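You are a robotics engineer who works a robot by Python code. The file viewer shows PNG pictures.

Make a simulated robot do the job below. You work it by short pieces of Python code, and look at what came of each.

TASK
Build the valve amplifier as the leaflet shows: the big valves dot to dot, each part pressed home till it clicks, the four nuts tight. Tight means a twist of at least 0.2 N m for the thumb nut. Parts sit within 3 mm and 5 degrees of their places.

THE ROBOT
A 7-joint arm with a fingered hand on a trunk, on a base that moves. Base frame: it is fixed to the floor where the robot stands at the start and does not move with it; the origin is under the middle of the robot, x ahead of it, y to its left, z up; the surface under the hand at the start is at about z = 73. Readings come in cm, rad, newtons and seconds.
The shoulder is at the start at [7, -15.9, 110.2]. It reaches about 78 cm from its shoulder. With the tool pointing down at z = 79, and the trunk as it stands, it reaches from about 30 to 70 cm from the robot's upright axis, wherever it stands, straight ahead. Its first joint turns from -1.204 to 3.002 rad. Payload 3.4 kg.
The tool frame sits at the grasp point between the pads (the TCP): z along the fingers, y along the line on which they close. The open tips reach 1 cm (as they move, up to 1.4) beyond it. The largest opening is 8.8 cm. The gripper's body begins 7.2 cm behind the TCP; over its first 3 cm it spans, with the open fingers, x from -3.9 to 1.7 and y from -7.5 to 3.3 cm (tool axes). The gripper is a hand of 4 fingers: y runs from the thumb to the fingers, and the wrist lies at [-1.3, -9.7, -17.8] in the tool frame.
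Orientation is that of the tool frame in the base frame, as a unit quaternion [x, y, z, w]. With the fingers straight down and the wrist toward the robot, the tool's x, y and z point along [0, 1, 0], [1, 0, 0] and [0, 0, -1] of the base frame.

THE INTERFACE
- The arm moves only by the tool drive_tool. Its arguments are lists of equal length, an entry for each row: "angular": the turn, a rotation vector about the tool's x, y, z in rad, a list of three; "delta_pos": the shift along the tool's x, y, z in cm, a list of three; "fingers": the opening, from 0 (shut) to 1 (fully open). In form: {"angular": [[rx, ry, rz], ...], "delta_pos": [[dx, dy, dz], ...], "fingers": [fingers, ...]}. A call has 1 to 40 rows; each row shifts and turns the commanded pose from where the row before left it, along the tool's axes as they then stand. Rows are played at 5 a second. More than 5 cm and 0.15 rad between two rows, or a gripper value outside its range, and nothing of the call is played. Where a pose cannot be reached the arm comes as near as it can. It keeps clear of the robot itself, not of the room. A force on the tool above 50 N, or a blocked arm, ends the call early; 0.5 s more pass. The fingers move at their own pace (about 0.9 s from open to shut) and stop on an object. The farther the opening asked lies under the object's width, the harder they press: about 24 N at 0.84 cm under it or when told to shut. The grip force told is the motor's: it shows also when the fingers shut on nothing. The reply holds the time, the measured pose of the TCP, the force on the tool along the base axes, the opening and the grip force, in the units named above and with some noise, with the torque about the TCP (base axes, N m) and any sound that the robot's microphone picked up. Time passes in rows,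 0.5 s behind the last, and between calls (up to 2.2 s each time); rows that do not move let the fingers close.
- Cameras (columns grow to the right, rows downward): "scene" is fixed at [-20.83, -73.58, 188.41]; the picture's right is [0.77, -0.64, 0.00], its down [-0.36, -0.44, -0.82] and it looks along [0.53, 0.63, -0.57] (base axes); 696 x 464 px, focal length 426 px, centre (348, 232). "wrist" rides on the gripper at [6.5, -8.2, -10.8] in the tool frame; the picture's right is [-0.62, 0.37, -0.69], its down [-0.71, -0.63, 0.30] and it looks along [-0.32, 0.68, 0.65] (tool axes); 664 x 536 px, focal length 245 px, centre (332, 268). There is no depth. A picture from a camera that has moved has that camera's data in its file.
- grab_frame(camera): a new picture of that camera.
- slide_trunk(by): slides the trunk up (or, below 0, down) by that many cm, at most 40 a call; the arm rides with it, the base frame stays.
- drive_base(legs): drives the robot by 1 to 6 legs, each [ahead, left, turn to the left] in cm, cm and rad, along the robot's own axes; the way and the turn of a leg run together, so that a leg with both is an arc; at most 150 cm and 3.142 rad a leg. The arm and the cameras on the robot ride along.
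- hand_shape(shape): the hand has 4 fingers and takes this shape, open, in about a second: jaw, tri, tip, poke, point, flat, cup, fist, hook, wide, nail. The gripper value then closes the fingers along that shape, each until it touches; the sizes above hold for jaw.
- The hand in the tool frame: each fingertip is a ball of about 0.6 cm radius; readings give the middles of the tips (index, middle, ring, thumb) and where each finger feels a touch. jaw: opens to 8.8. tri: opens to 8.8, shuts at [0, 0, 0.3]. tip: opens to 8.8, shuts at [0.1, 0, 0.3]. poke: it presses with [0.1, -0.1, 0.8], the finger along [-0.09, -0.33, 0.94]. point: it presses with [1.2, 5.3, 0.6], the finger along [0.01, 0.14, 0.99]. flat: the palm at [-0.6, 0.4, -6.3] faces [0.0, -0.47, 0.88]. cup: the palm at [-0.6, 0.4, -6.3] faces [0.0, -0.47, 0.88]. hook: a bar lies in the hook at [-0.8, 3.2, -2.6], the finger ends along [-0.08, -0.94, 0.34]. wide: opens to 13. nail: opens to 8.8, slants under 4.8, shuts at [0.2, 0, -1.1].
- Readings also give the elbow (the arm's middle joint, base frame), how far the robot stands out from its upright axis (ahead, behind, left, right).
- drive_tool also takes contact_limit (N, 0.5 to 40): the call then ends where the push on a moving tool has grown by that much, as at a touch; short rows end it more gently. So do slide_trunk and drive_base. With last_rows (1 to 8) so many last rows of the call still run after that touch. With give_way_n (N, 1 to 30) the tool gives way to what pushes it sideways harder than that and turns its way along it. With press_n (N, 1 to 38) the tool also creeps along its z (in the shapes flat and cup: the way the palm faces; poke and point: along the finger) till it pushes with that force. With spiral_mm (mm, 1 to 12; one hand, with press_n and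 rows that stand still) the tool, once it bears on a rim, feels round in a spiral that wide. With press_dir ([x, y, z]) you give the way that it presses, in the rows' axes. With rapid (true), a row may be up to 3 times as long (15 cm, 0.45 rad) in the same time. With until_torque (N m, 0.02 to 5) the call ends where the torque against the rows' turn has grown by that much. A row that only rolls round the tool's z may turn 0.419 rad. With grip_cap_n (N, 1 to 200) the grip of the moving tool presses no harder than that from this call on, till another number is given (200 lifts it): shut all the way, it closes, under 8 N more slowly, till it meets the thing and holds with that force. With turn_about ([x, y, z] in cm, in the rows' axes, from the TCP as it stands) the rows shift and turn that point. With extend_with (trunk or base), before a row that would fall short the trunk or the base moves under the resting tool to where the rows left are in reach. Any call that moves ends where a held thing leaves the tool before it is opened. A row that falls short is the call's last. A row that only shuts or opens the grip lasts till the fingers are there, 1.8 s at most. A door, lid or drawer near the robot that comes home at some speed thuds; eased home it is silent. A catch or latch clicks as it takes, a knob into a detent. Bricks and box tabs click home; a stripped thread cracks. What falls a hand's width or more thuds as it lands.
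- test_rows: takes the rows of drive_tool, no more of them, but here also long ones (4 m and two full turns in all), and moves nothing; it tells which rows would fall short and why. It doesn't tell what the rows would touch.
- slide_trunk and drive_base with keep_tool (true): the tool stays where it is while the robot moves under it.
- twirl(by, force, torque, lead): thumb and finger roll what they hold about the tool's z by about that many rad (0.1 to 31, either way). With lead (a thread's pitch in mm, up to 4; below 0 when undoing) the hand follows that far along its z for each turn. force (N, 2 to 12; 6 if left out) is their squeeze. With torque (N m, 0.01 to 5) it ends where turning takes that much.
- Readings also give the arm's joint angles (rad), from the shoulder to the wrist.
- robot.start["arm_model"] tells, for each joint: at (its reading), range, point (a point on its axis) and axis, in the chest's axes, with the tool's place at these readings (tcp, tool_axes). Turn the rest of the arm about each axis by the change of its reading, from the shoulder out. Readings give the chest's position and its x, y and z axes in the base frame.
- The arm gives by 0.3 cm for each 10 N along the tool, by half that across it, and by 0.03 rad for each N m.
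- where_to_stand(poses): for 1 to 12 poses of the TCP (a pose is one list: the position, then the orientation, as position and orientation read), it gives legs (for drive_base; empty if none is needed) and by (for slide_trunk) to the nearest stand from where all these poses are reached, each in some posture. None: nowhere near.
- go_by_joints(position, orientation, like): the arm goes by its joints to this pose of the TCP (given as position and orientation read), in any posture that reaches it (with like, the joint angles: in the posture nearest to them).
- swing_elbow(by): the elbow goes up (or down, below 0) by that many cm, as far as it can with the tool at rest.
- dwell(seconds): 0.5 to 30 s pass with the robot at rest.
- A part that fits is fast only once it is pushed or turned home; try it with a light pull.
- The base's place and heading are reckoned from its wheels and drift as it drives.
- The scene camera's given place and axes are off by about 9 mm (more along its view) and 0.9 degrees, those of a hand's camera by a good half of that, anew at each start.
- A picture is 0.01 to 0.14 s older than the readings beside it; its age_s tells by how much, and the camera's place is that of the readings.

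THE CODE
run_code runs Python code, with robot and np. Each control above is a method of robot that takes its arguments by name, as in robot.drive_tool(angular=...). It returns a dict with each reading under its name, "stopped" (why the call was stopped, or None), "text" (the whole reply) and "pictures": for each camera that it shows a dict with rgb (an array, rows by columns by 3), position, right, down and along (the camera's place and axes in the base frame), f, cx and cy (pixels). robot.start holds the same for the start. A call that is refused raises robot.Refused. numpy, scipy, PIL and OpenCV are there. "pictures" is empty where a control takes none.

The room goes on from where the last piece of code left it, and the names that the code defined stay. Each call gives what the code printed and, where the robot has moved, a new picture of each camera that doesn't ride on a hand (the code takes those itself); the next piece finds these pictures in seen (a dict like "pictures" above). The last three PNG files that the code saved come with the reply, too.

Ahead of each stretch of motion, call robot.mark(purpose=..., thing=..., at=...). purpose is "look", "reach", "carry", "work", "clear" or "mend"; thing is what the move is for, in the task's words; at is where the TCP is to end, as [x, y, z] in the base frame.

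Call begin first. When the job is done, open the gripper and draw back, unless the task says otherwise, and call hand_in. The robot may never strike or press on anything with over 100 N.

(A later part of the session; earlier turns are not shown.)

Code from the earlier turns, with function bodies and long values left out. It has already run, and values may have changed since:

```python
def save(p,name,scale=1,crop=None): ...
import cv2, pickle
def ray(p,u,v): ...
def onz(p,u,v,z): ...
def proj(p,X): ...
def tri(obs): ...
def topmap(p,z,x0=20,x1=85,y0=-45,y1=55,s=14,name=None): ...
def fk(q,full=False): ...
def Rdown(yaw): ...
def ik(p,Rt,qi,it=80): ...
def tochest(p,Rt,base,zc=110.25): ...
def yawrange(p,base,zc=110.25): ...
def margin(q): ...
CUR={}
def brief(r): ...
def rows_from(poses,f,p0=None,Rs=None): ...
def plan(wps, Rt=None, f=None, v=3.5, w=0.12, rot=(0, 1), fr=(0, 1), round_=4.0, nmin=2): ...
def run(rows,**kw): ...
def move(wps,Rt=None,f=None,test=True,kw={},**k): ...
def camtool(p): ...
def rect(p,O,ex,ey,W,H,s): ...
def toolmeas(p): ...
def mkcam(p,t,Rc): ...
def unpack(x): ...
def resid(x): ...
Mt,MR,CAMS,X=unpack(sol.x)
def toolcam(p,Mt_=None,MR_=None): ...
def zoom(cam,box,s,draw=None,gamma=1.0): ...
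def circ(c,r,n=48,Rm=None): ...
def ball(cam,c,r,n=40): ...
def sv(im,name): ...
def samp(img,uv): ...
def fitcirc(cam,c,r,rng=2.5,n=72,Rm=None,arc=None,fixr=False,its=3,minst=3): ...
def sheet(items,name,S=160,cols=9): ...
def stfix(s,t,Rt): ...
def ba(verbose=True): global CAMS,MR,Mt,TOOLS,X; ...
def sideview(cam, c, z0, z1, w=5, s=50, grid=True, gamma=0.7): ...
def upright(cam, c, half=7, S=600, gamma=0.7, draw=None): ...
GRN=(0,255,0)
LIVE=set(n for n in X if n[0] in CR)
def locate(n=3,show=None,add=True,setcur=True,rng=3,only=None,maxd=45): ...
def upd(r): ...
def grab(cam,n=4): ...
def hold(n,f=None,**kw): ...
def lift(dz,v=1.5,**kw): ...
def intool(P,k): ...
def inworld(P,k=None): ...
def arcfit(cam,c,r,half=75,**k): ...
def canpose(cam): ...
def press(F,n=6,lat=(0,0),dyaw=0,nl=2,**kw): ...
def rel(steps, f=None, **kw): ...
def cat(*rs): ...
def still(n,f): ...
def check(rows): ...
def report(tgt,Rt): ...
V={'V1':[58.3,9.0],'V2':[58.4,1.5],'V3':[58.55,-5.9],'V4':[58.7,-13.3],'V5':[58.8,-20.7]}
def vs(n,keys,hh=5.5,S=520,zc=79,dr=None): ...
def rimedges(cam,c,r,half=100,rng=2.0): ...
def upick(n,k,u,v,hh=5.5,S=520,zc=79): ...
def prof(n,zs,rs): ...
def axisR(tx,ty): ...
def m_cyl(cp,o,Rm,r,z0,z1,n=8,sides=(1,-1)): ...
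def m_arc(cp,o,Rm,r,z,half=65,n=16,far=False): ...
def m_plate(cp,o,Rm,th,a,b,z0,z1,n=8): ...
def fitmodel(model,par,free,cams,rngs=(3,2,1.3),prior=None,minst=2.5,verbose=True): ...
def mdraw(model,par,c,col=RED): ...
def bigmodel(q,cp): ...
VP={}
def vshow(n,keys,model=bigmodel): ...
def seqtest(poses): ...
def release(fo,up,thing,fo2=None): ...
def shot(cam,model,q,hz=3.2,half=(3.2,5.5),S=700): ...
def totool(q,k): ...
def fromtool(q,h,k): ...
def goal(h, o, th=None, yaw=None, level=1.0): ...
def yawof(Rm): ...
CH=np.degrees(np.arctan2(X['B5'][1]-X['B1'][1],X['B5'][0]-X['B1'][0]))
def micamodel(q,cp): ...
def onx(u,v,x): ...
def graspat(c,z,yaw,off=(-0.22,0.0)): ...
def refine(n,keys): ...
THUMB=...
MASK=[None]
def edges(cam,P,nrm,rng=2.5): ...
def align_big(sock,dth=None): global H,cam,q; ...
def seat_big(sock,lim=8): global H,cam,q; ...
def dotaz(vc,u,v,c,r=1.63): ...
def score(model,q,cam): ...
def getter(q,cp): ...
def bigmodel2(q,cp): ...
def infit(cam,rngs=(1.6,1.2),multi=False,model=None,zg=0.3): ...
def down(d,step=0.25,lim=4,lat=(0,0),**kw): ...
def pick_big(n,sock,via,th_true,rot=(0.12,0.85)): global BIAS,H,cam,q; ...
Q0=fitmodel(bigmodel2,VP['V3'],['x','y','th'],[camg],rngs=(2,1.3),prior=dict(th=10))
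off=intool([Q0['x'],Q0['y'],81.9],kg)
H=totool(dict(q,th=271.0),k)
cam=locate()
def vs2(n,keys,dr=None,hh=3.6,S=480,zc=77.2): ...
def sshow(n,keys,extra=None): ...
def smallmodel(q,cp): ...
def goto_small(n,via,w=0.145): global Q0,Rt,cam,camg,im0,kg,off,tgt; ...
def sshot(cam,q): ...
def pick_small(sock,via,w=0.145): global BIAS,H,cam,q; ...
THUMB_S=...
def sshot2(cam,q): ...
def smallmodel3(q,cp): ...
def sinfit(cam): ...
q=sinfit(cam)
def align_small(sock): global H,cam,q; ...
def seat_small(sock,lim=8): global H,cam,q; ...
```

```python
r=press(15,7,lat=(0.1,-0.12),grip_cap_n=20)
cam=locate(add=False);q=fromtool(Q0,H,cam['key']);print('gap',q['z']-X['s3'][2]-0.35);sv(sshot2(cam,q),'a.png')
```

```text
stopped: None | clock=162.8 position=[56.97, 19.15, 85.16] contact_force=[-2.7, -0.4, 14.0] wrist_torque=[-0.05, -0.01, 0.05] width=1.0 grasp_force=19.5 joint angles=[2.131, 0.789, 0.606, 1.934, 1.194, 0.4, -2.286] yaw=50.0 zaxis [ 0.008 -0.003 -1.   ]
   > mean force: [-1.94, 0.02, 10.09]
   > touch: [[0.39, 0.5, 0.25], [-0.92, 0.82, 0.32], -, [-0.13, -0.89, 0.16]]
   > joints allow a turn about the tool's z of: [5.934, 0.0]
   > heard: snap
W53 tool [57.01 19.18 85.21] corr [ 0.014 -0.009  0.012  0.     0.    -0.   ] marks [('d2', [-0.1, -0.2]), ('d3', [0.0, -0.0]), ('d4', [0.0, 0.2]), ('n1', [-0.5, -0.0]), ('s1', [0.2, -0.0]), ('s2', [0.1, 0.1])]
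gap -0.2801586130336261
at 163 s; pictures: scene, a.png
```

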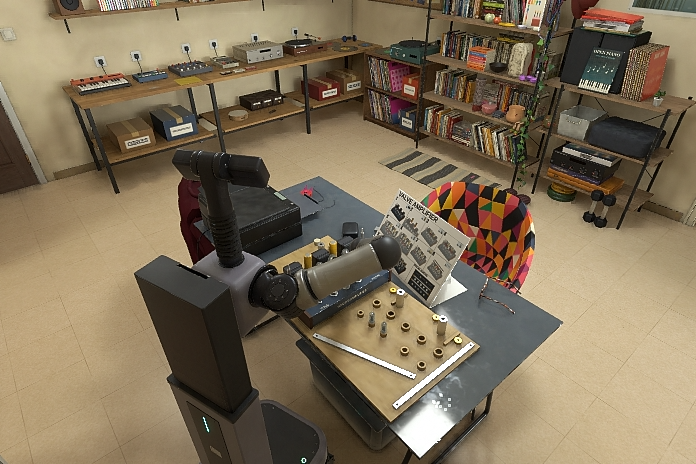

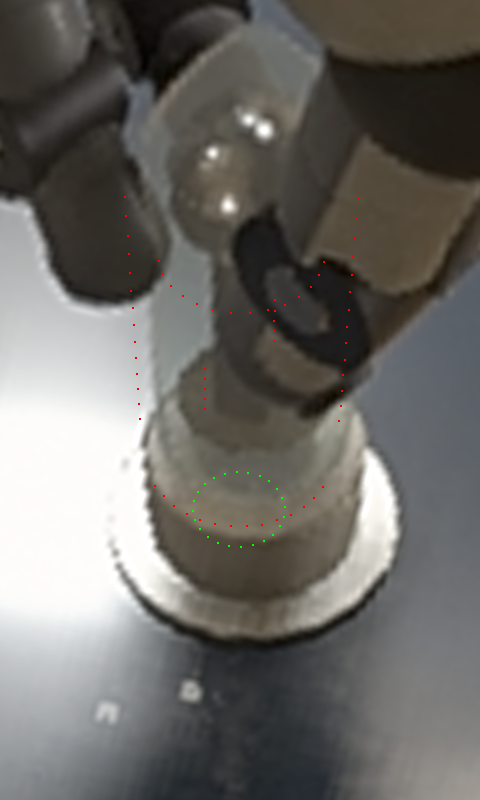

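```python
LIVE.discard('s3')
release(0.36,5.5,'small valve',0.4)
goto_small('S2',[(55.5,13,92)])
assert np.linalg.norm(off[:2]-[-0.15,-0.02])<0.25
pick_small('s2',[(52.5,10,91)])
q=sinfit(cam);sv(sshot2(cam,q),'b.png')
```

```text
stopped: None | clock=165.4 position=[57.15, 19.03, 90.88] contact_force=[0.2, 0.4, -0.6] wrist_torque=[0.03, 0.02, 0.0] width=3.53 grasp_force=0.0 joint angles=[2.321, 0.794, 0.579, 1.967, 1.513, 0.463, -2.519] yaw=49.9 zaxis [-0.003 -0.008 -1.   ]
   > joints allow a turn about the tool's z of: [6.283, 0.0]
stopped: None | clock=169.2 position=[50.43, 2.8, 83.61] contact_force=[0.4, 1.1, -0.3] wrist_torque=[-0.01, 0.0, -0.01] width=3.79 grasp_force=0.1 joint angles=[2.232, 0.951, 0.468, 2.334, 0.983, 1.403, -0.681] yaw=-39.9 zaxis [ 0.005  0.004 -1.   ]
   > joints allow a turn about the tool's z of: [4.538, -4.887]
   rows 16 err [ 0.03  0.11 -0.09] rot err [ 0.004 -0.005  0.001]
W54 tool [50.55  2.84 83.7 ] corr [ 0.066  0.013  0.057 -0.    -0.     0.   ] marks [('h1', [-0.0, -0.2]), ('h2', [0.0, -0.1]), ('n1', [0.1, 0.3]), ('n2', [0.3, 0.1]), ('n3', [-0.3, -0.1])]
stopped: None | clock=170.1 position=[50.39, 2.69, 79.03] contact_force=[0.1, 1.0, -0.8] wrist_torque=[-0.02, 0.01, 0.0] width=3.79 grasp_force=0.1 joint angles=[2.068, 0.885, 0.457, 2.264, 0.878, 1.342, -0.569] yaw=-39.9 zaxis [ 0.003  0.004 -1.   ]
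   > joints allow a turn about the tool's z of: [4.538, -4.887]
   rows 2 err [-0.01 -0.   -0.17] rot err [ 0.004 -0.003  0.001]
W55 tool [50.43  2.75 79.08] corr [ 0.078  0.009  0.04   0.    -0.     0.   ] marks [('h1', [0.1, -0.2]), ('h2', [-0.1, -0.0]), ('n1', [0.0, 0.4]), ('n2', [0.1, -0.1]), ('n3', [-0.6, -0.4])]
{'x': '50.231±0.005', 'y': '2.591±0.009', 'th': '178.959±0.958'} inl 0.85
offset [-0.25325466 -0.05064156  0.1765676 ]
stopped: None | clock=172.0 position=[50.36, 2.67, 79.05] contact_force=[0.9, -0.3, 0.1] wrist_torque=[0.02, 0.01, 0.0] width=1.45 grasp_force=9.6 joint angles=[2.068, 0.881, 0.459, 2.262, 0.888, 1.342, -0.576] yaw=-39.9 zaxis [-0.001 -0.003 -1.   ]
   > mean force: [0.18, 0.19, 0.11]
   > touch: [[0.43, 0.61, 0.26], [-0.56, 0.91, 0.26], -, [-0.09, -1.0, 0.16]]
   > joints allow a turn about the tool's z of: [4.538, -4.887]
[51.29664678 18.87164933 87.84047871] 50.29457277201303
stopped: None | clock=176.2 position=[51.4, 18.84, 88.09] contact_force=[-0.6, -0.9, -0.5] wrist_torque=[-0.01, 0.01, 0.03] width=1.17 grasp_force=15.8 joint angles=[2.33, 0.824, 0.515, 2.194, 1.051, 0.471, -2.053] yaw=50.0 zaxis [-0.003  0.003 -1.   ]
   > touch: [[0.36, 0.57, 0.27], [-0.52, 0.83, 0.27], -, [-0.05, -0.98, 0.19]]
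   > joints allow a turn about the tool's z of: [6.283, -0.175]
   err [ 0.1  -0.03  0.25] rot err [-0.001  0.001 -0.005]
W56 tool [51.37 18.87 88.04] corr [-0.021  0.003 -0.062  0.     0.    -0.   ] marks [('d1', [0.0, -0.1]), ('d2', [0.0, -0.1]), ('d3', [-0.0, 0.1]), ('d4', [-0.1, 0.2]), ('h1', [-0.0, -0.1]), ('n1', [-0.1, -0.3]), ('s1', [-0.0, 0.2]), ('s2', [-0.1, 0.1])]
{'x': '51.548±0.021', 'y': '18.629±0.011', 'tx': '-0.000±0.012', 'ty': '-0.054±0.007'} inl 0.45
base in tool [-0.3  -0.07  2.97] was [-0.27 -0.06  2.97] axis at grip [-0.38 -0.18  0.3 ] z 85.06455459192469
at 176 s; pictures: scene, w.png, a.png, b.png
```

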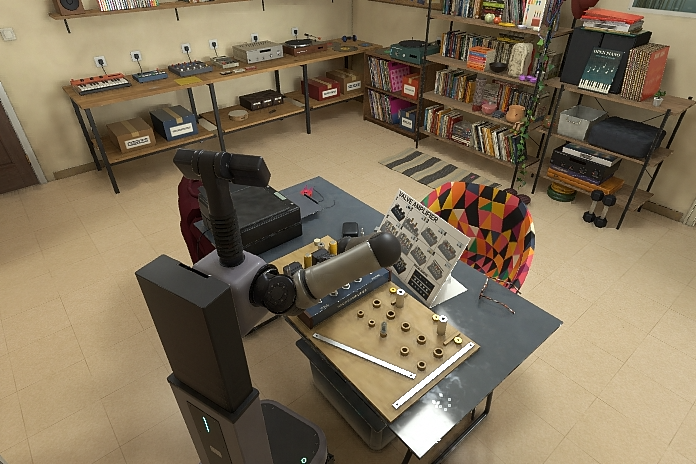

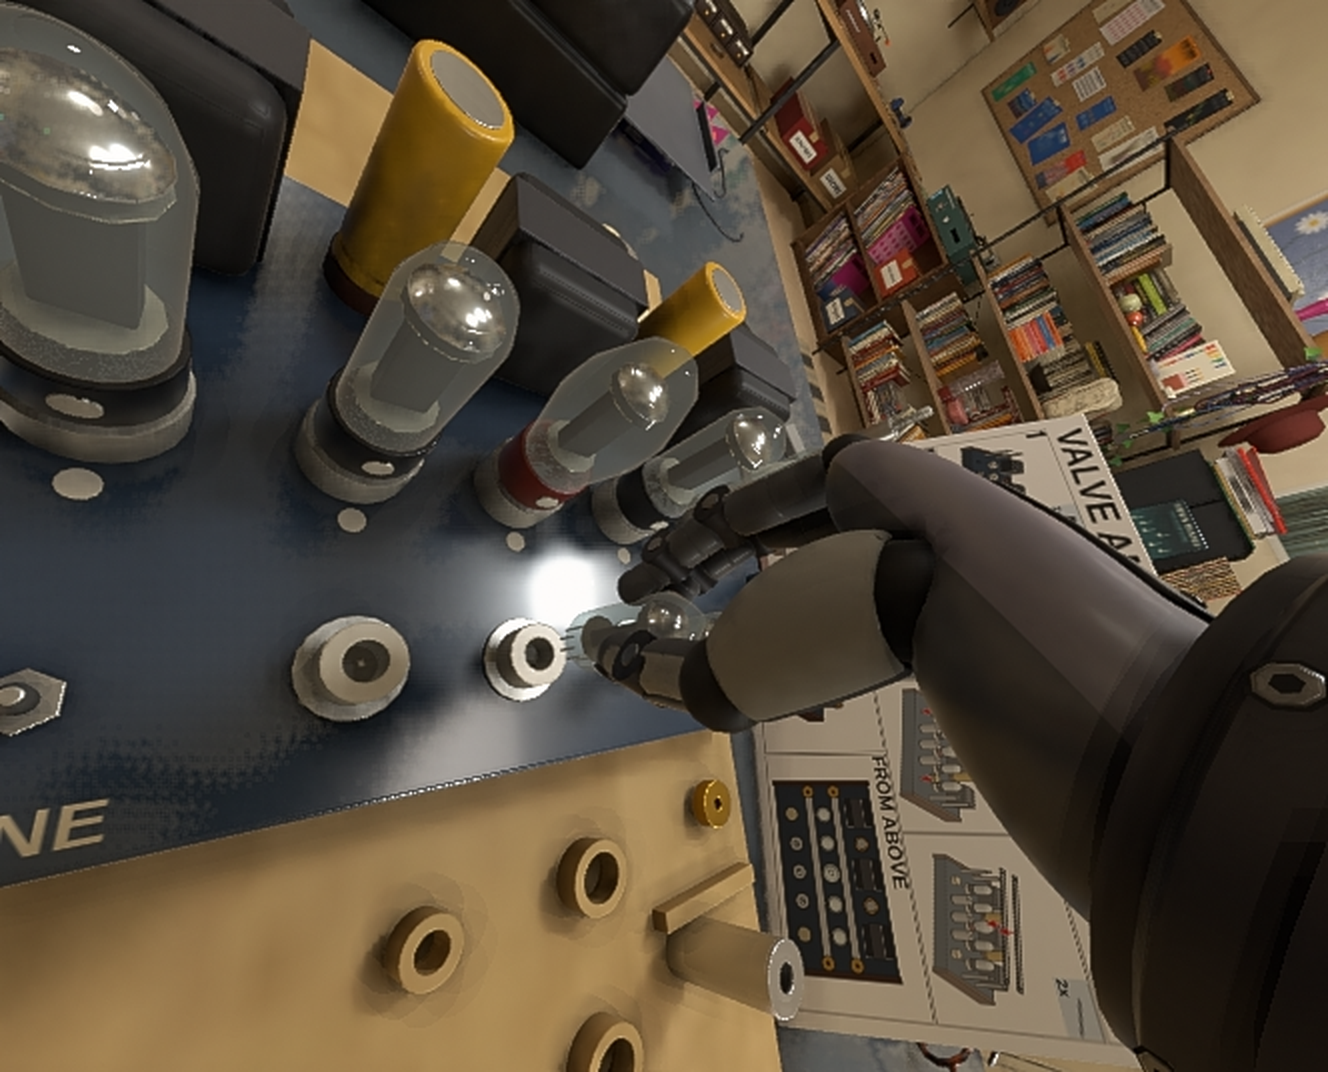

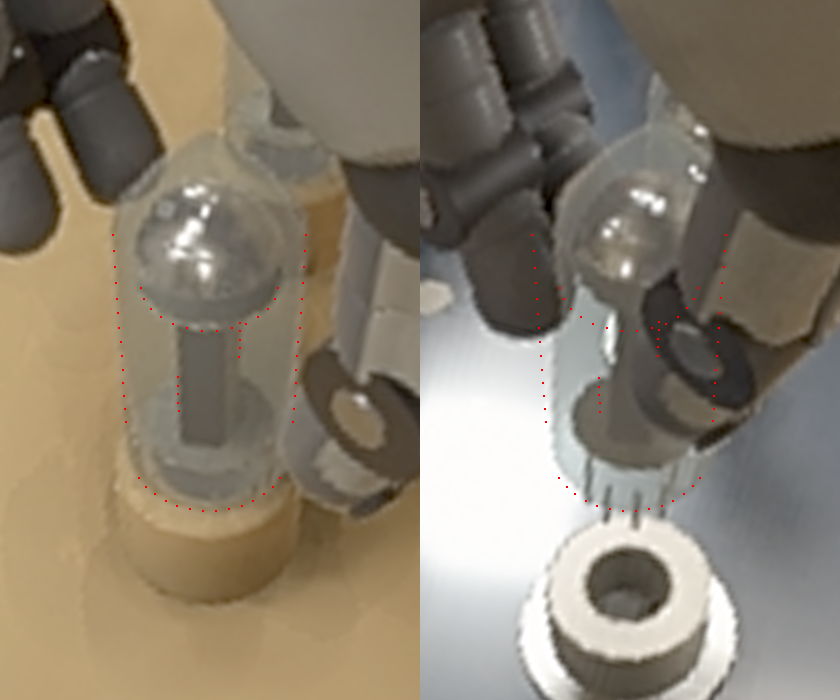

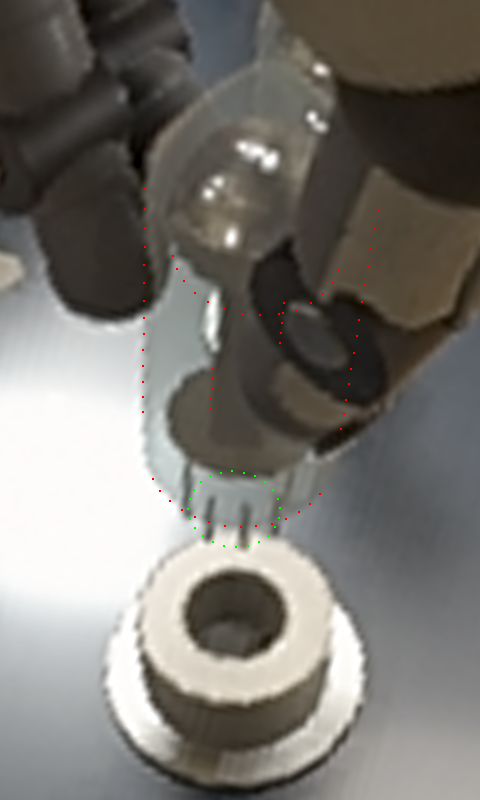

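```python
q['ty']-=0.008;q['y']-=0.01
align_small('s2')
```

```text
stopped: None | clock=177.2 position=[51.27, 19.31, 86.32] contact_force=[-0.2, -0.5, -0.4] wrist_torque=[0.03, 0.0, 0.0] width=1.18 grasp_force=16.3 joint angles=[2.267, 0.764, 0.545, 2.175, 1.002, 0.529, -1.988] yaw=49.5 zaxis [ 0.004 -0.059 -0.998]
   > touch: [[0.37, 0.5, 0.27], [-0.51, 0.94, 0.33], -, [-0.08, -1.0, 0.22]]
   > joints allow a turn about the tool's z of: [6.283, -0.175]
   rows 3 err [-0.01  0.21 -0.25] rot err [ 0.    -0.007  0.   ]
W57 tool [51.3  19.14 86.37] corr [ 0.086 -0.104  0.001 -0.    -0.    -0.   ] marks [('d1', [0.0, -0.0]), ('d2', [0.1, 0.1]), ('d3', [-0.0, 0.1]), ('d4', [0.0, 0.3]), ('h1', [-0.0, 0.1]), ('n1', [-0.1, -0.1]), ('s1', [-0.0, 0.2]), ('s2', [0.1, -0.4])]
{'x': '51.478±0.013', 'y': '18.729±0.009', 'tx': '-0.010±0.012', 'ty': '0.001±0.006'} inl 0.52
base in tool [-0.29 -0.07  2.97] was [-0.31 -0.07  2.97] axis at grip [-0.37 -0.2   0.3 ] z 83.42338307791155
socket [51.45870556 18.67165656 81.96651888]
at 177 s; pictures: scene, a.png
```

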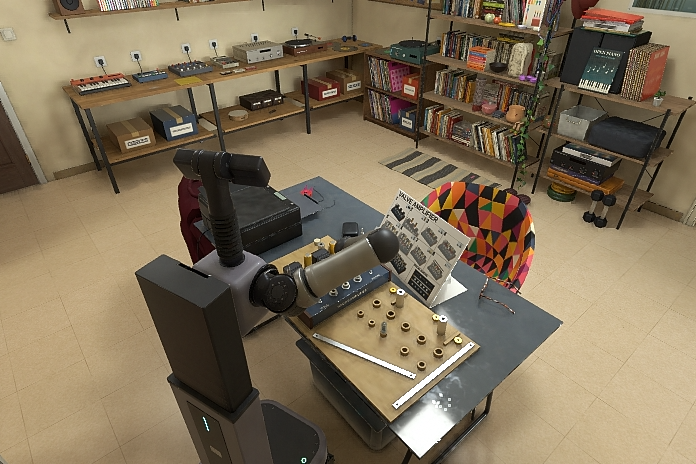

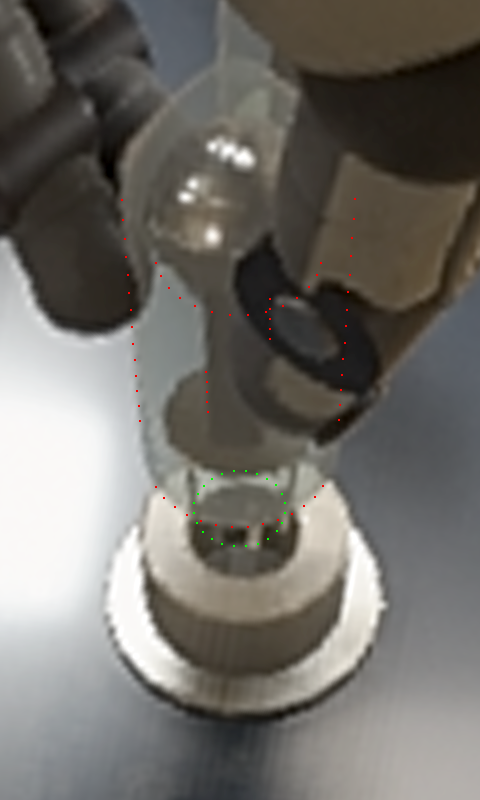

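```python
def seat_small(sock,lim=14):
    global H,cam,q
    k=cam['key'];H=totool(q,k);gap=q['z']-X[sock][2]-0.35
    robot.mark(purpose='work',thing='small valve',at=(CUR['p']-[0,0,gap]).tolist())
    r=down(gap+1.4,lim=lim,lat=X[sock][:2]-[q['x'],q['y']],grip_cap_n=19)
    cam=locate(add=False);q=fromtool(Q0,H,cam['key']);print('gap',q['z']-X[sock][2]-0.35)
    sv(sshot2(cam,q),'a.png');return r
r=seat_small('s2')
```

```text
stopped: stopped in row 11: the force on the tool changed by as much as was asked; the commanded pose now lies on the row's line, as far along as the tool got | clock=180.1 position=[51.19, 19.08, 84.94] contact_force=[-0.9, 0.1, 3.2] wrist_torque=[-0.01, 0.03, -0.06] width=1.23 grasp_force=18.6 joint angles=[2.206, 0.78, 0.565, 2.168, 0.927, 0.543, -1.951] yaw=49.3 zaxis [ 0.006 -0.058 -0.998]
   > touch: [[0.49, 0.45, 0.3], [-0.62, 0.88, 0.22], -, [-0.01, -1.02, 0.19]]
   > joints allow a turn about the tool's z of: [5.76, -0.175]
   > heard: snap
   > stopped in row 11: the force on the tool changed by as much as was asked; the commanded pose now lies on the row's line, as far along as the tool got
W58 tool [51.21 19.07 85.02] corr [ 0.014 -0.025 -0.001 -0.    -0.     0.001] marks [('d1', [-0.1, 0.0]), ('d2', [-0.0, 0.1]), ('d3', [0.1, 0.1]), ('h1', [0.1, -0.1]), ('n1', [-0.1, -0.3]), ('s1', [-0.0, 0.2])]
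gap -0.2495885741331051
at 180 s; pictures: scene, a.png
```

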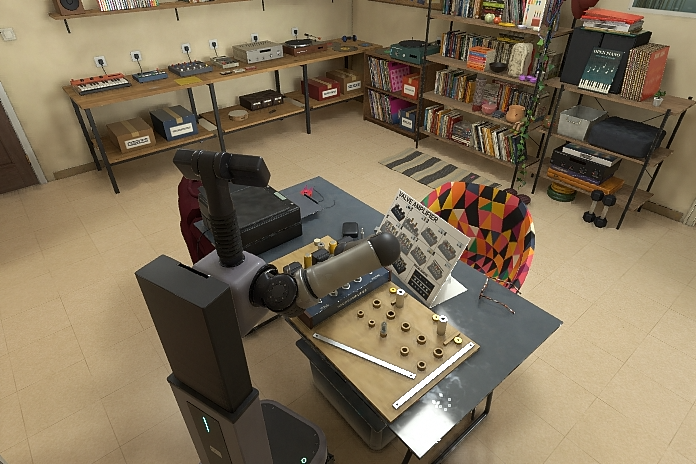

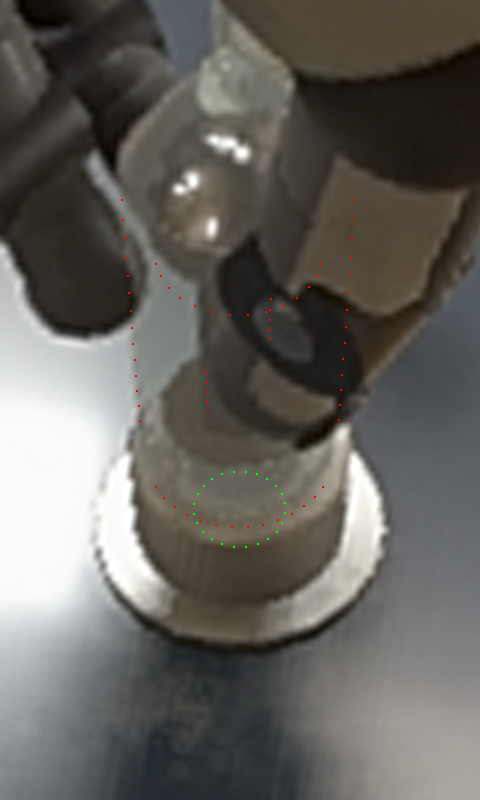

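```python
LIVE.discard('s2')
release(0.36,5.0,'small valve',0.4)
tgt,Rt=graspat(V['S3'],79.25,-40,off=(-0.12,-0.05))
for via in ([(53,10,90.5),tgt+[1.5,1,7.5],tgt+[0,0,4]],):
    print(robot.test_rows(**plan(via,Rt,0.43,v=4,w=0.145,rot=(0,0.9)))['text'])
seqtest([((53,10,90.5),10),(tgt+[1.5,1,7.5],-35),(tgt+[0,0,4],-40),(tgt,-40),(tgt+[0.5,0,6],-40),((52,6,88),-15),((49,14,91),20),((45.6,18.5,91),50),((45.6,18.7,85),50)])
```

```text
stopped: None | clock=182.5 position=[51.15, 18.99, 89.96] contact_force=[0.6, 0.0, 0.5] wrist_torque=[-0.03, 0.0, -0.02] width=3.5 grasp_force=0.1 joint angles=[2.414, 0.757, 0.511, 2.203, 1.196, 0.52, -2.114] yaw=49.3 zaxis [ 0.006 -0.058 -0.998]
   > joints allow a turn about the tool's z of: [6.283, -0.175]
every row is in reach
fingertips at the last pose, as now bent (base frame): [[52.8, -4.3, 82.9], [51.9, -5.4, 82.9], [48.8, -4.6, 88.0], [48.8, -1.8, 83.1]]
every row is in reach
at 182 s; pictures: scene
```

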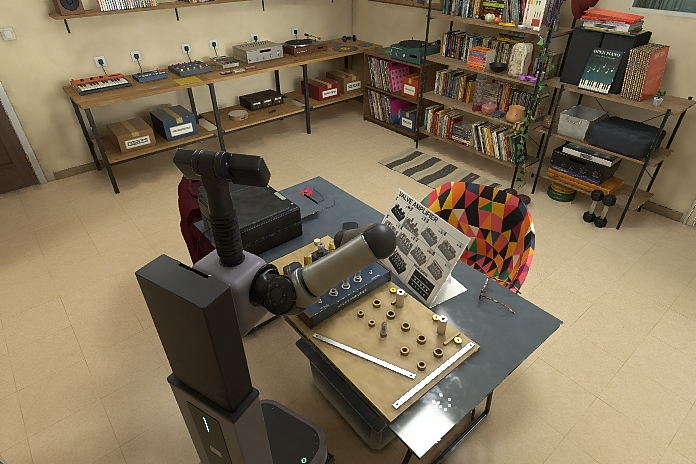

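```python
robot.mark(purpose='reach',thing='small valve',at=tgt.tolist())
move([(53,10,90.5),tgt+[1.5,1,7.5],tgt+[0,0,4]],Rt,0.43,v=4,w=0.145,rot=(0,0.9))
cam=locate()
move([tgt],Rt,0.43,v=2.5)
camg=locate();kg=camg['key']
Q0=fitmodel(smallmodel,VP['S3'],['x','y','th'],[camg],rngs=(2,1.3),prior=dict(th=5));off=intool([Q0['x'],Q0['y'],78.9],kg);print('offset',off);im0=sshot(camg,Q0)
assert np.linalg.norm(off[:2]-[-0.12,-0.05])<0.25
H=totool(dict(Q0,th=181),kg);hold(2,0.0,grip_cap_n=14)
tgt,Rt=goal(H,X['s1']+[0,0,2.9],270+CH);print(tgt,yawof(Rt))
robot.mark(purpose='carry',thing='small valve',at=(tgt-[0,0,2.5]).tolist())
p=CUR['p'].copy()
a=plan([p+[0,0,6],(53,6,88.5),(49.5,14.5,91),tgt+[0,0,3],tgt],Rt,v=3.5,w=0.145,rot=(0.15,0.9));check(a);run(a);report(tgt,Rt)
cam=locate();save(cam,'w.png',2);q=sinfit(cam);sv(np.hstack([cv2.resize(im0,(480,800)),sshot2(cam,q)]),'a.png')
```

```text
stopped: None | clock=185.8 position=[50.67, -3.34, 83.3] contact_force=[0.1, 0.0, -0.6] wrist_torque=[0.0, -0.02, 0.02] width=3.72 grasp_force=0.2 joint angles=[2.51, 1.218, 0.166, 2.365, 0.841, 1.382, -0.897] yaw=-40.0 zaxis [-0.006 -0.001 -1.   ]
   > joints allow a turn about the tool's z of: [4.712, -1.222]
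   rows 15 err [0.17 0.03 0.05] rot err [-0.001  0.006 -0.001]
W59 tool [50.63 -3.37 83.34] corr [ 0.005 -0.034 -0.009 -0.     0.     0.   ] marks [('h1', [0.1, 0.0]), ('h2', [-0.0, -0.2]), ('n1', [-0.1, 0.2]), ('n2', [0.1, 0.2])]
stopped: None | clock=186.8 position=[50.56, -3.32, 79.1] contact_force=[-0.5, 0.9, 0.4] wrist_torque=[-0.01, -0.02, 0.0] width=3.72 grasp_force=0.0 joint angles=[2.267, 1.138, 0.232, 2.302, 0.735, 1.306, -0.747] yaw=-39.9 zaxis [ 0.002  0.001 -1.   ]
   > joints allow a turn about the tool's z of: [4.712, -4.712]
   rows 2 err [ 0.06  0.05 -0.15] rot err [ 0.001 -0.002  0.001]
W60 tool [50.57 -3.38 79.13] corr [ 0.002 -0.015  0.001 -0.    -0.    -0.   ] marks [('h1', [-0.0, 0.0]), ('h2', [-0.1, -0.2]), ('n2', [0.2, 0.0])]
{'x': '50.387±0.005', 'y': '-3.421±0.010', 'th': '179.936±0.990'} inl 0.82
offset [-0.14992475 -0.10759527  0.23367231]
stopped: None | clock=188.7 position=[50.55, -3.33, 79.09] contact_force=[0.1, 0.0, -0.4] wrist_torque=[-0.01, -0.04, -0.01] width=1.15 grasp_force=9.5 joint angles=[2.269, 1.138, 0.23, 2.302, 0.737, 1.306, -0.75] yaw=-39.8 zaxis [ 0.  0. -1.]
   > mean force: [0.19, 0.13, 0.2]
   > touch: [[0.6, 0.57, 0.3], [-0.56, 0.68, 0.36], -, [0.09, -1.21, 0.16]]
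   > joints allow a turn about the tool's z of: [4.712, -4.712]
[45.61170336 18.73014713 87.89674287] 50.29375737967983
stopped: None | clock=192.9 position=[45.51, 18.85, 88.04] contact_force=[-0.1, 0.2, 0.0] wrist_torque=[-0.04, 0.0, 0.01] width=1.09 grasp_force=9.7 joint angles=[2.379, 0.848, 0.504, 2.409, 0.845, 0.592, -1.805] yaw=50.2 zaxis [-0.001  0.003 -1.   ]
   > touch: [[0.45, 0.67, 0.28], [-0.68, 0.73, 0.37], -, [0.02, -1.19, 0.24]]
   > joints allow a turn about the tool's z of: [6.283, -3.84]
   err [-0.1   0.12  0.14] rot err [ 0.002  0.002 -0.001]
W61 tool [45.54 18.79 88.12] corr [ 0.02  -0.066  0.004 -0.    -0.     0.   ] marks [('d1', [0.0, 0.0]), ('d2', [0.0, 0.0]), ('d3', [-0.1, -0.0]), ('h1', [0.3, 0.1]), ('n1', [-0.0, -0.2]), ('s1', [0.1, 0.2])]
{'x': '45.423±0.013', 'y': '18.610±0.010', 'tx': '0.002±0.012', 'ty': '-0.021±0.007'} inl 0.60
base in tool [-0.03 -0.22  3.03] was [-0.15 -0.11  3.03] axis at grip [-0.07 -0.26  0.3 ] z 85.0920292902647
at 193 s; pictures: scene, w.png, a.png
```

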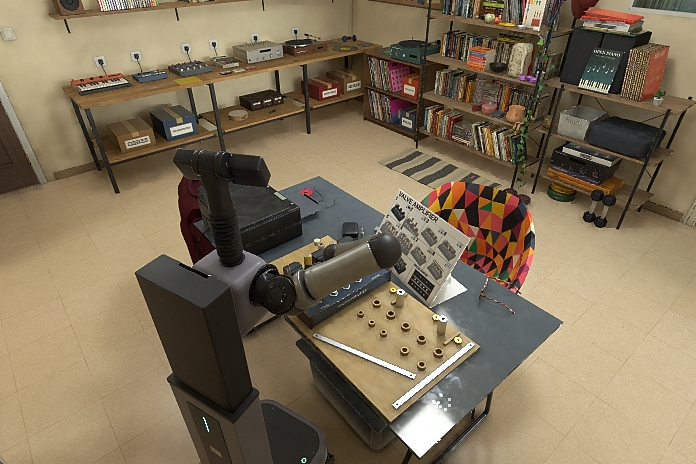

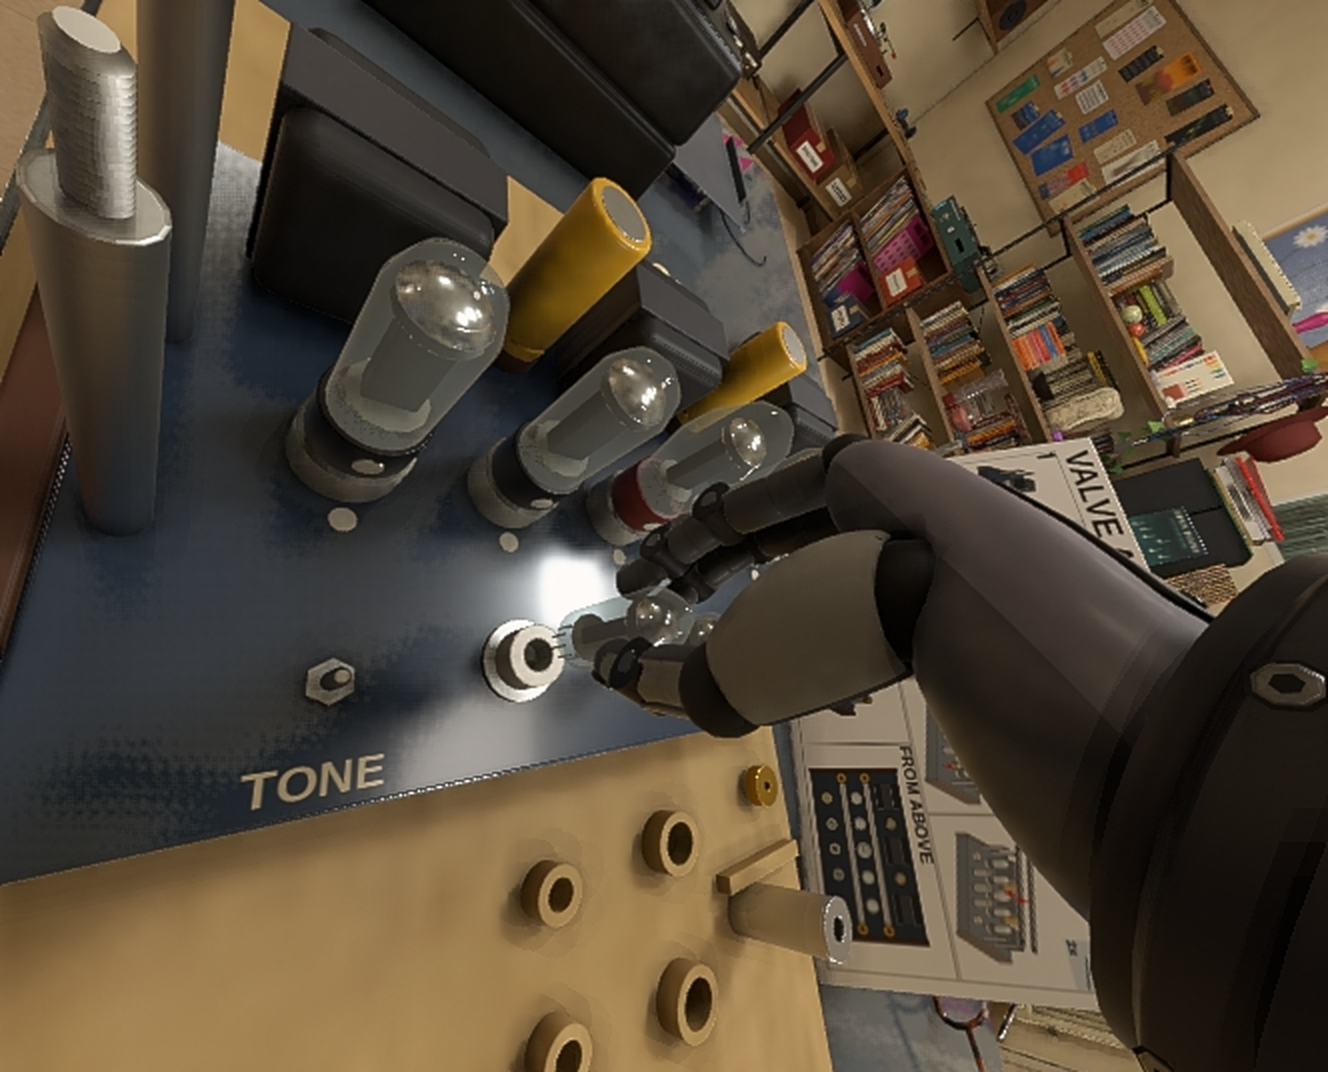

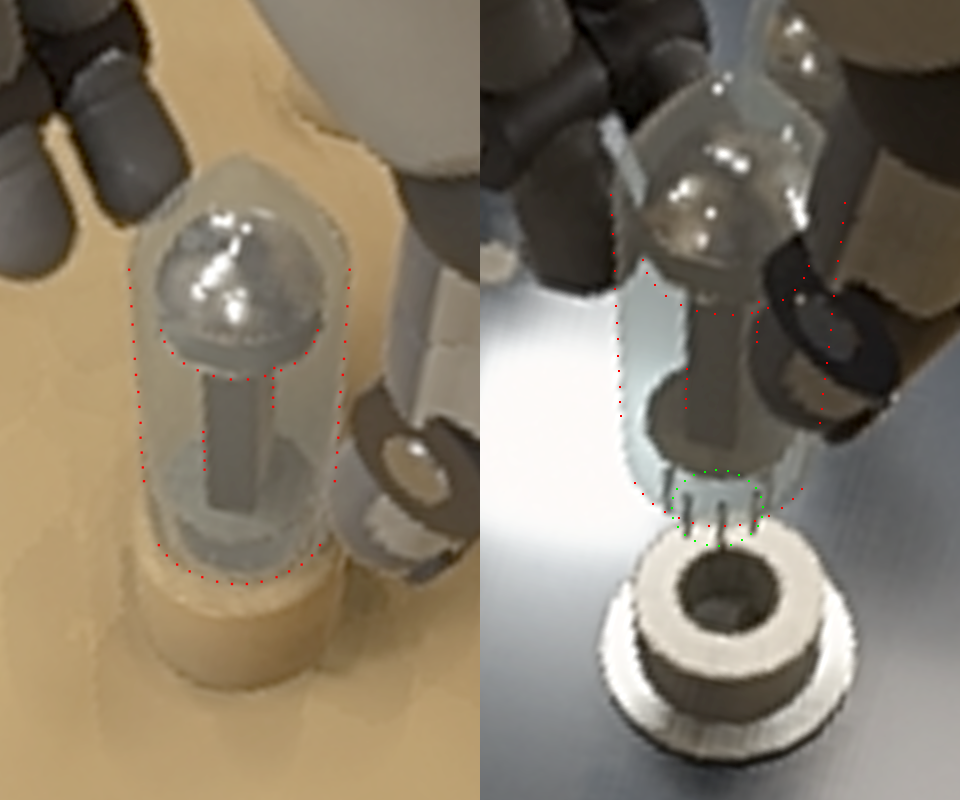

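```python
align_small('s1')
assert np.linalg.norm(X['s1'][:2]-[q['x'],q['y']])<0.2 and abs(CUR['r']['contact_force'][2])<2
r=seat_small('s1')
```

```text
stopped: None | clock=194.1 position=[45.71, 18.7, 86.61] contact_force=[0.3, 0.0, -0.7] wrist_torque=[-0.01, 0.01, -0.01] width=0.96 grasp_force=10.1 joint angles=[2.295, 0.846, 0.538, 2.395, 0.777, 0.639, -1.768] yaw=49.6 zaxis [ 0.006 -0.017 -1.   ]
   > touch: [[0.44, 0.53, 0.3], [-0.59, 0.69, 0.44], -, [-0.09, -1.27, 0.29]]
   > joints allow a turn about the tool's z of: [6.283, -3.84]
   rows 3 err [-0.06 -0.1  -0.03] rot err [ 0.002 -0.005 -0.003]
W62 tool [45.68 18.74 86.61] corr [-0.075 -0.033 -0.034 -0.     0.     0.   ] marks [('d1', [0.0, -0.0]), ('d2', [-0.0, 0.0]), ('d3', [-0.1, -0.0]), ('h1', [0.1, 0.0]), ('n1', [-0.2, -0.1]), ('s1', [-0.2, 0.1])]
{'x': '45.552±0.014', 'y': '18.545±0.009', 'tx': '-0.004±0.012', 'ty': '-0.016±0.006'} inl 0.57
base in tool [ 0.02 -0.2   3.03] was [-0.03 -0.22  3.03] axis at grip [-0.05 -0.27  0.3 ] z 83.57860900139502
socket [45.65839498 18.55182011 81.96676921]
stopped: stopped in row 12: the force on the tool changed by as much as was asked; the commanded pose now lies on the row's line, as far along as the tool got | clock=197.0 position=[45.82, 18.83, 85.07] contact_force=[-1.4, 0.4, 3.1] wrist_torque=[0.01, 0.02, 0.01] width=0.96 grasp_force=19.0 joint angles=[2.234, 0.84, 0.543, 2.372, 0.709, 0.635, -1.733] yaw=49.9 zaxis [ 0.006 -0.017 -1.   ]
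   > touch: [[0.36, 0.74, 0.27], [-0.67, 0.67, 0.44], -, [0.0, -1.28, 0.16]]
   > joints allow a turn about the tool's z of: [5.585, -3.84]
   > heard: snap
   > stopped in row 12: the force on the tool changed by as much as was asked; the commanded pose now lies on the row's line, as far along as the tool got
W63 tool [45.74 18.82 85.15] corr [-0.008  0.017  0.043  0.     0.    -0.   ] marks [('d1', [0.0, -0.1]), ('d2', [0.1, -0.0]), ('d3', [-0.1, -0.3]), ('h1', [0.1, 0.1]), ('n1', [-0.1, -0.1]), ('s1', [0.0, 0.3])]
gap -0.19652589773189388
at 197 s; pictures: scene, a.png
```

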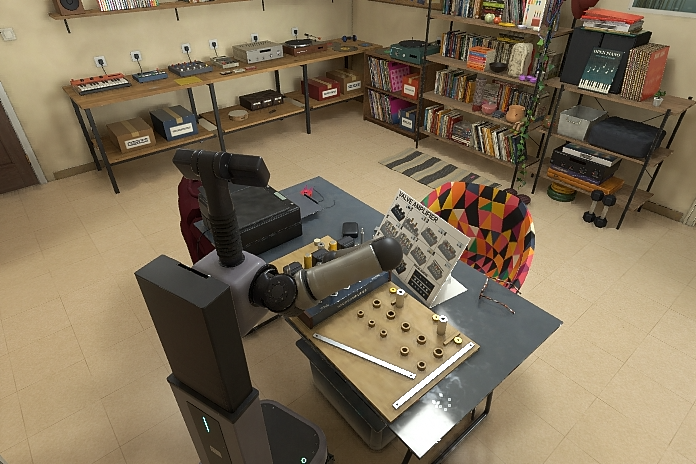

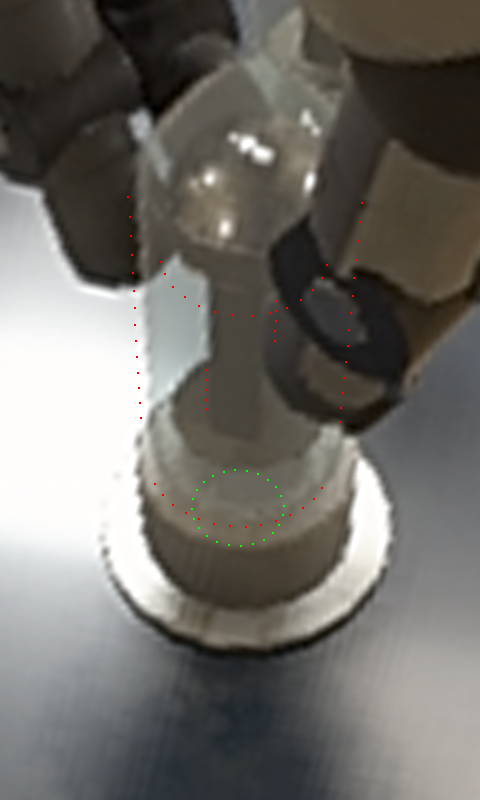

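```python
LIVE.discard('s1')
release(0.36,5.0,'small valve',0.4)
def shieldmodel(q,cp):
    o=np.array([q['x'],q['y'],q['z']]);Rm=axisR(q['tx'],q['ty'])
    return m_cyl(cp,o,Rm,q['rb'],0.3,q['h']-0.3,n=14)+m_arc(cp,o,Rm,q['rb'],0,half=75,n=16)+m_arc(cp,o,Rm,q['rb'],q['h'],half=170,n=30)+m_arc(cp,o,Rm,q['ri'],q['h'],half=170,n=16)
def hshot(cam,q): return shot(cam,shieldmodel,q,hz=2.5,half=(2.8,5.0),S=800)
qs=dict(x=X['h1'][0],y=X['h1'][1],z=74.3,tx=0,ty=0,rb=1.47,h=6.7,ri=0.55,th=0)
qs=fitmodel(shieldmodel,qs,['z','rb','h','ri'],[CAMS[k] for k in ('W22','W33','W34','W38','W39','W48','W54','W59')],rngs=(2.5,1.6,1.2))
sv(np.hstack([hshot(CAMS[k],qs) for k in ('W22','W38','W54')]),'a.png')
tgt,Rt=graspat(X['h1'],79.1,10,off=(-0.17,-0.03))
robot.mark(purpose='reach',thing='shield',at=tgt.tolist())
move([(53,12,92),tgt+[-1,1,10],tgt+[0,0,5.5]],Rt,0.53,v=4,w=0.145,rot=(0,0.9))
cam=locate();save(cam,'w.png',2)
```

```text
stopped: None | clock=199.5 position=[45.99, 18.69, 90.18] contact_force=[-0.2, -0.4, 1.1] wrist_torque=[-0.03, 0.04, 0.01] width=3.37 grasp_force=0.0 joint angles=[2.477, 0.815, 0.487, 2.407, 0.984, 0.581, -1.873] yaw=49.9 zaxis [ 0.006 -0.019 -1.   ]
   > joints allow a turn about the tool's z of: [6.283, -0.349]
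{'z': '74.216±0.014', 'rb': '1.475±0.002', 'h': '6.824±0.014', 'ri': '0.570±0.003'} inl 0.79
stopped: None | clock=201.9 position=[64.53, 3.34, 84.53] contact_force=[-0.2, 0.1, -1.1] wrist_torque=[-0.05, -0.01, 0.01] width=4.52 grasp_force=0.2 joint angles=[2.316, 0.939, 0.297, 1.848, 1.018, 0.538, -1.758] yaw=9.9 zaxis [-0.003 -0.    -1.   ]
   > joints allow a turn about the tool's z of: [2.967, -0.175]
   rows 10 err [-0.23 -0.19 -0.07] rot err [-0.     0.003 -0.002]
W64 tool [64.58  3.39 84.53] corr [-0.035 -0.017  0.009 -0.    -0.    -0.   ] marks [('d5', [0.0, -0.0]), ('h1', [-0.1, 0.1]), ('h2', [0.0, 0.1]), ('n1', [-0.0, -0.2]), ('n2', [0.1, 0.1])]
at 202 s; pictures: scene, a.png, w.png
```

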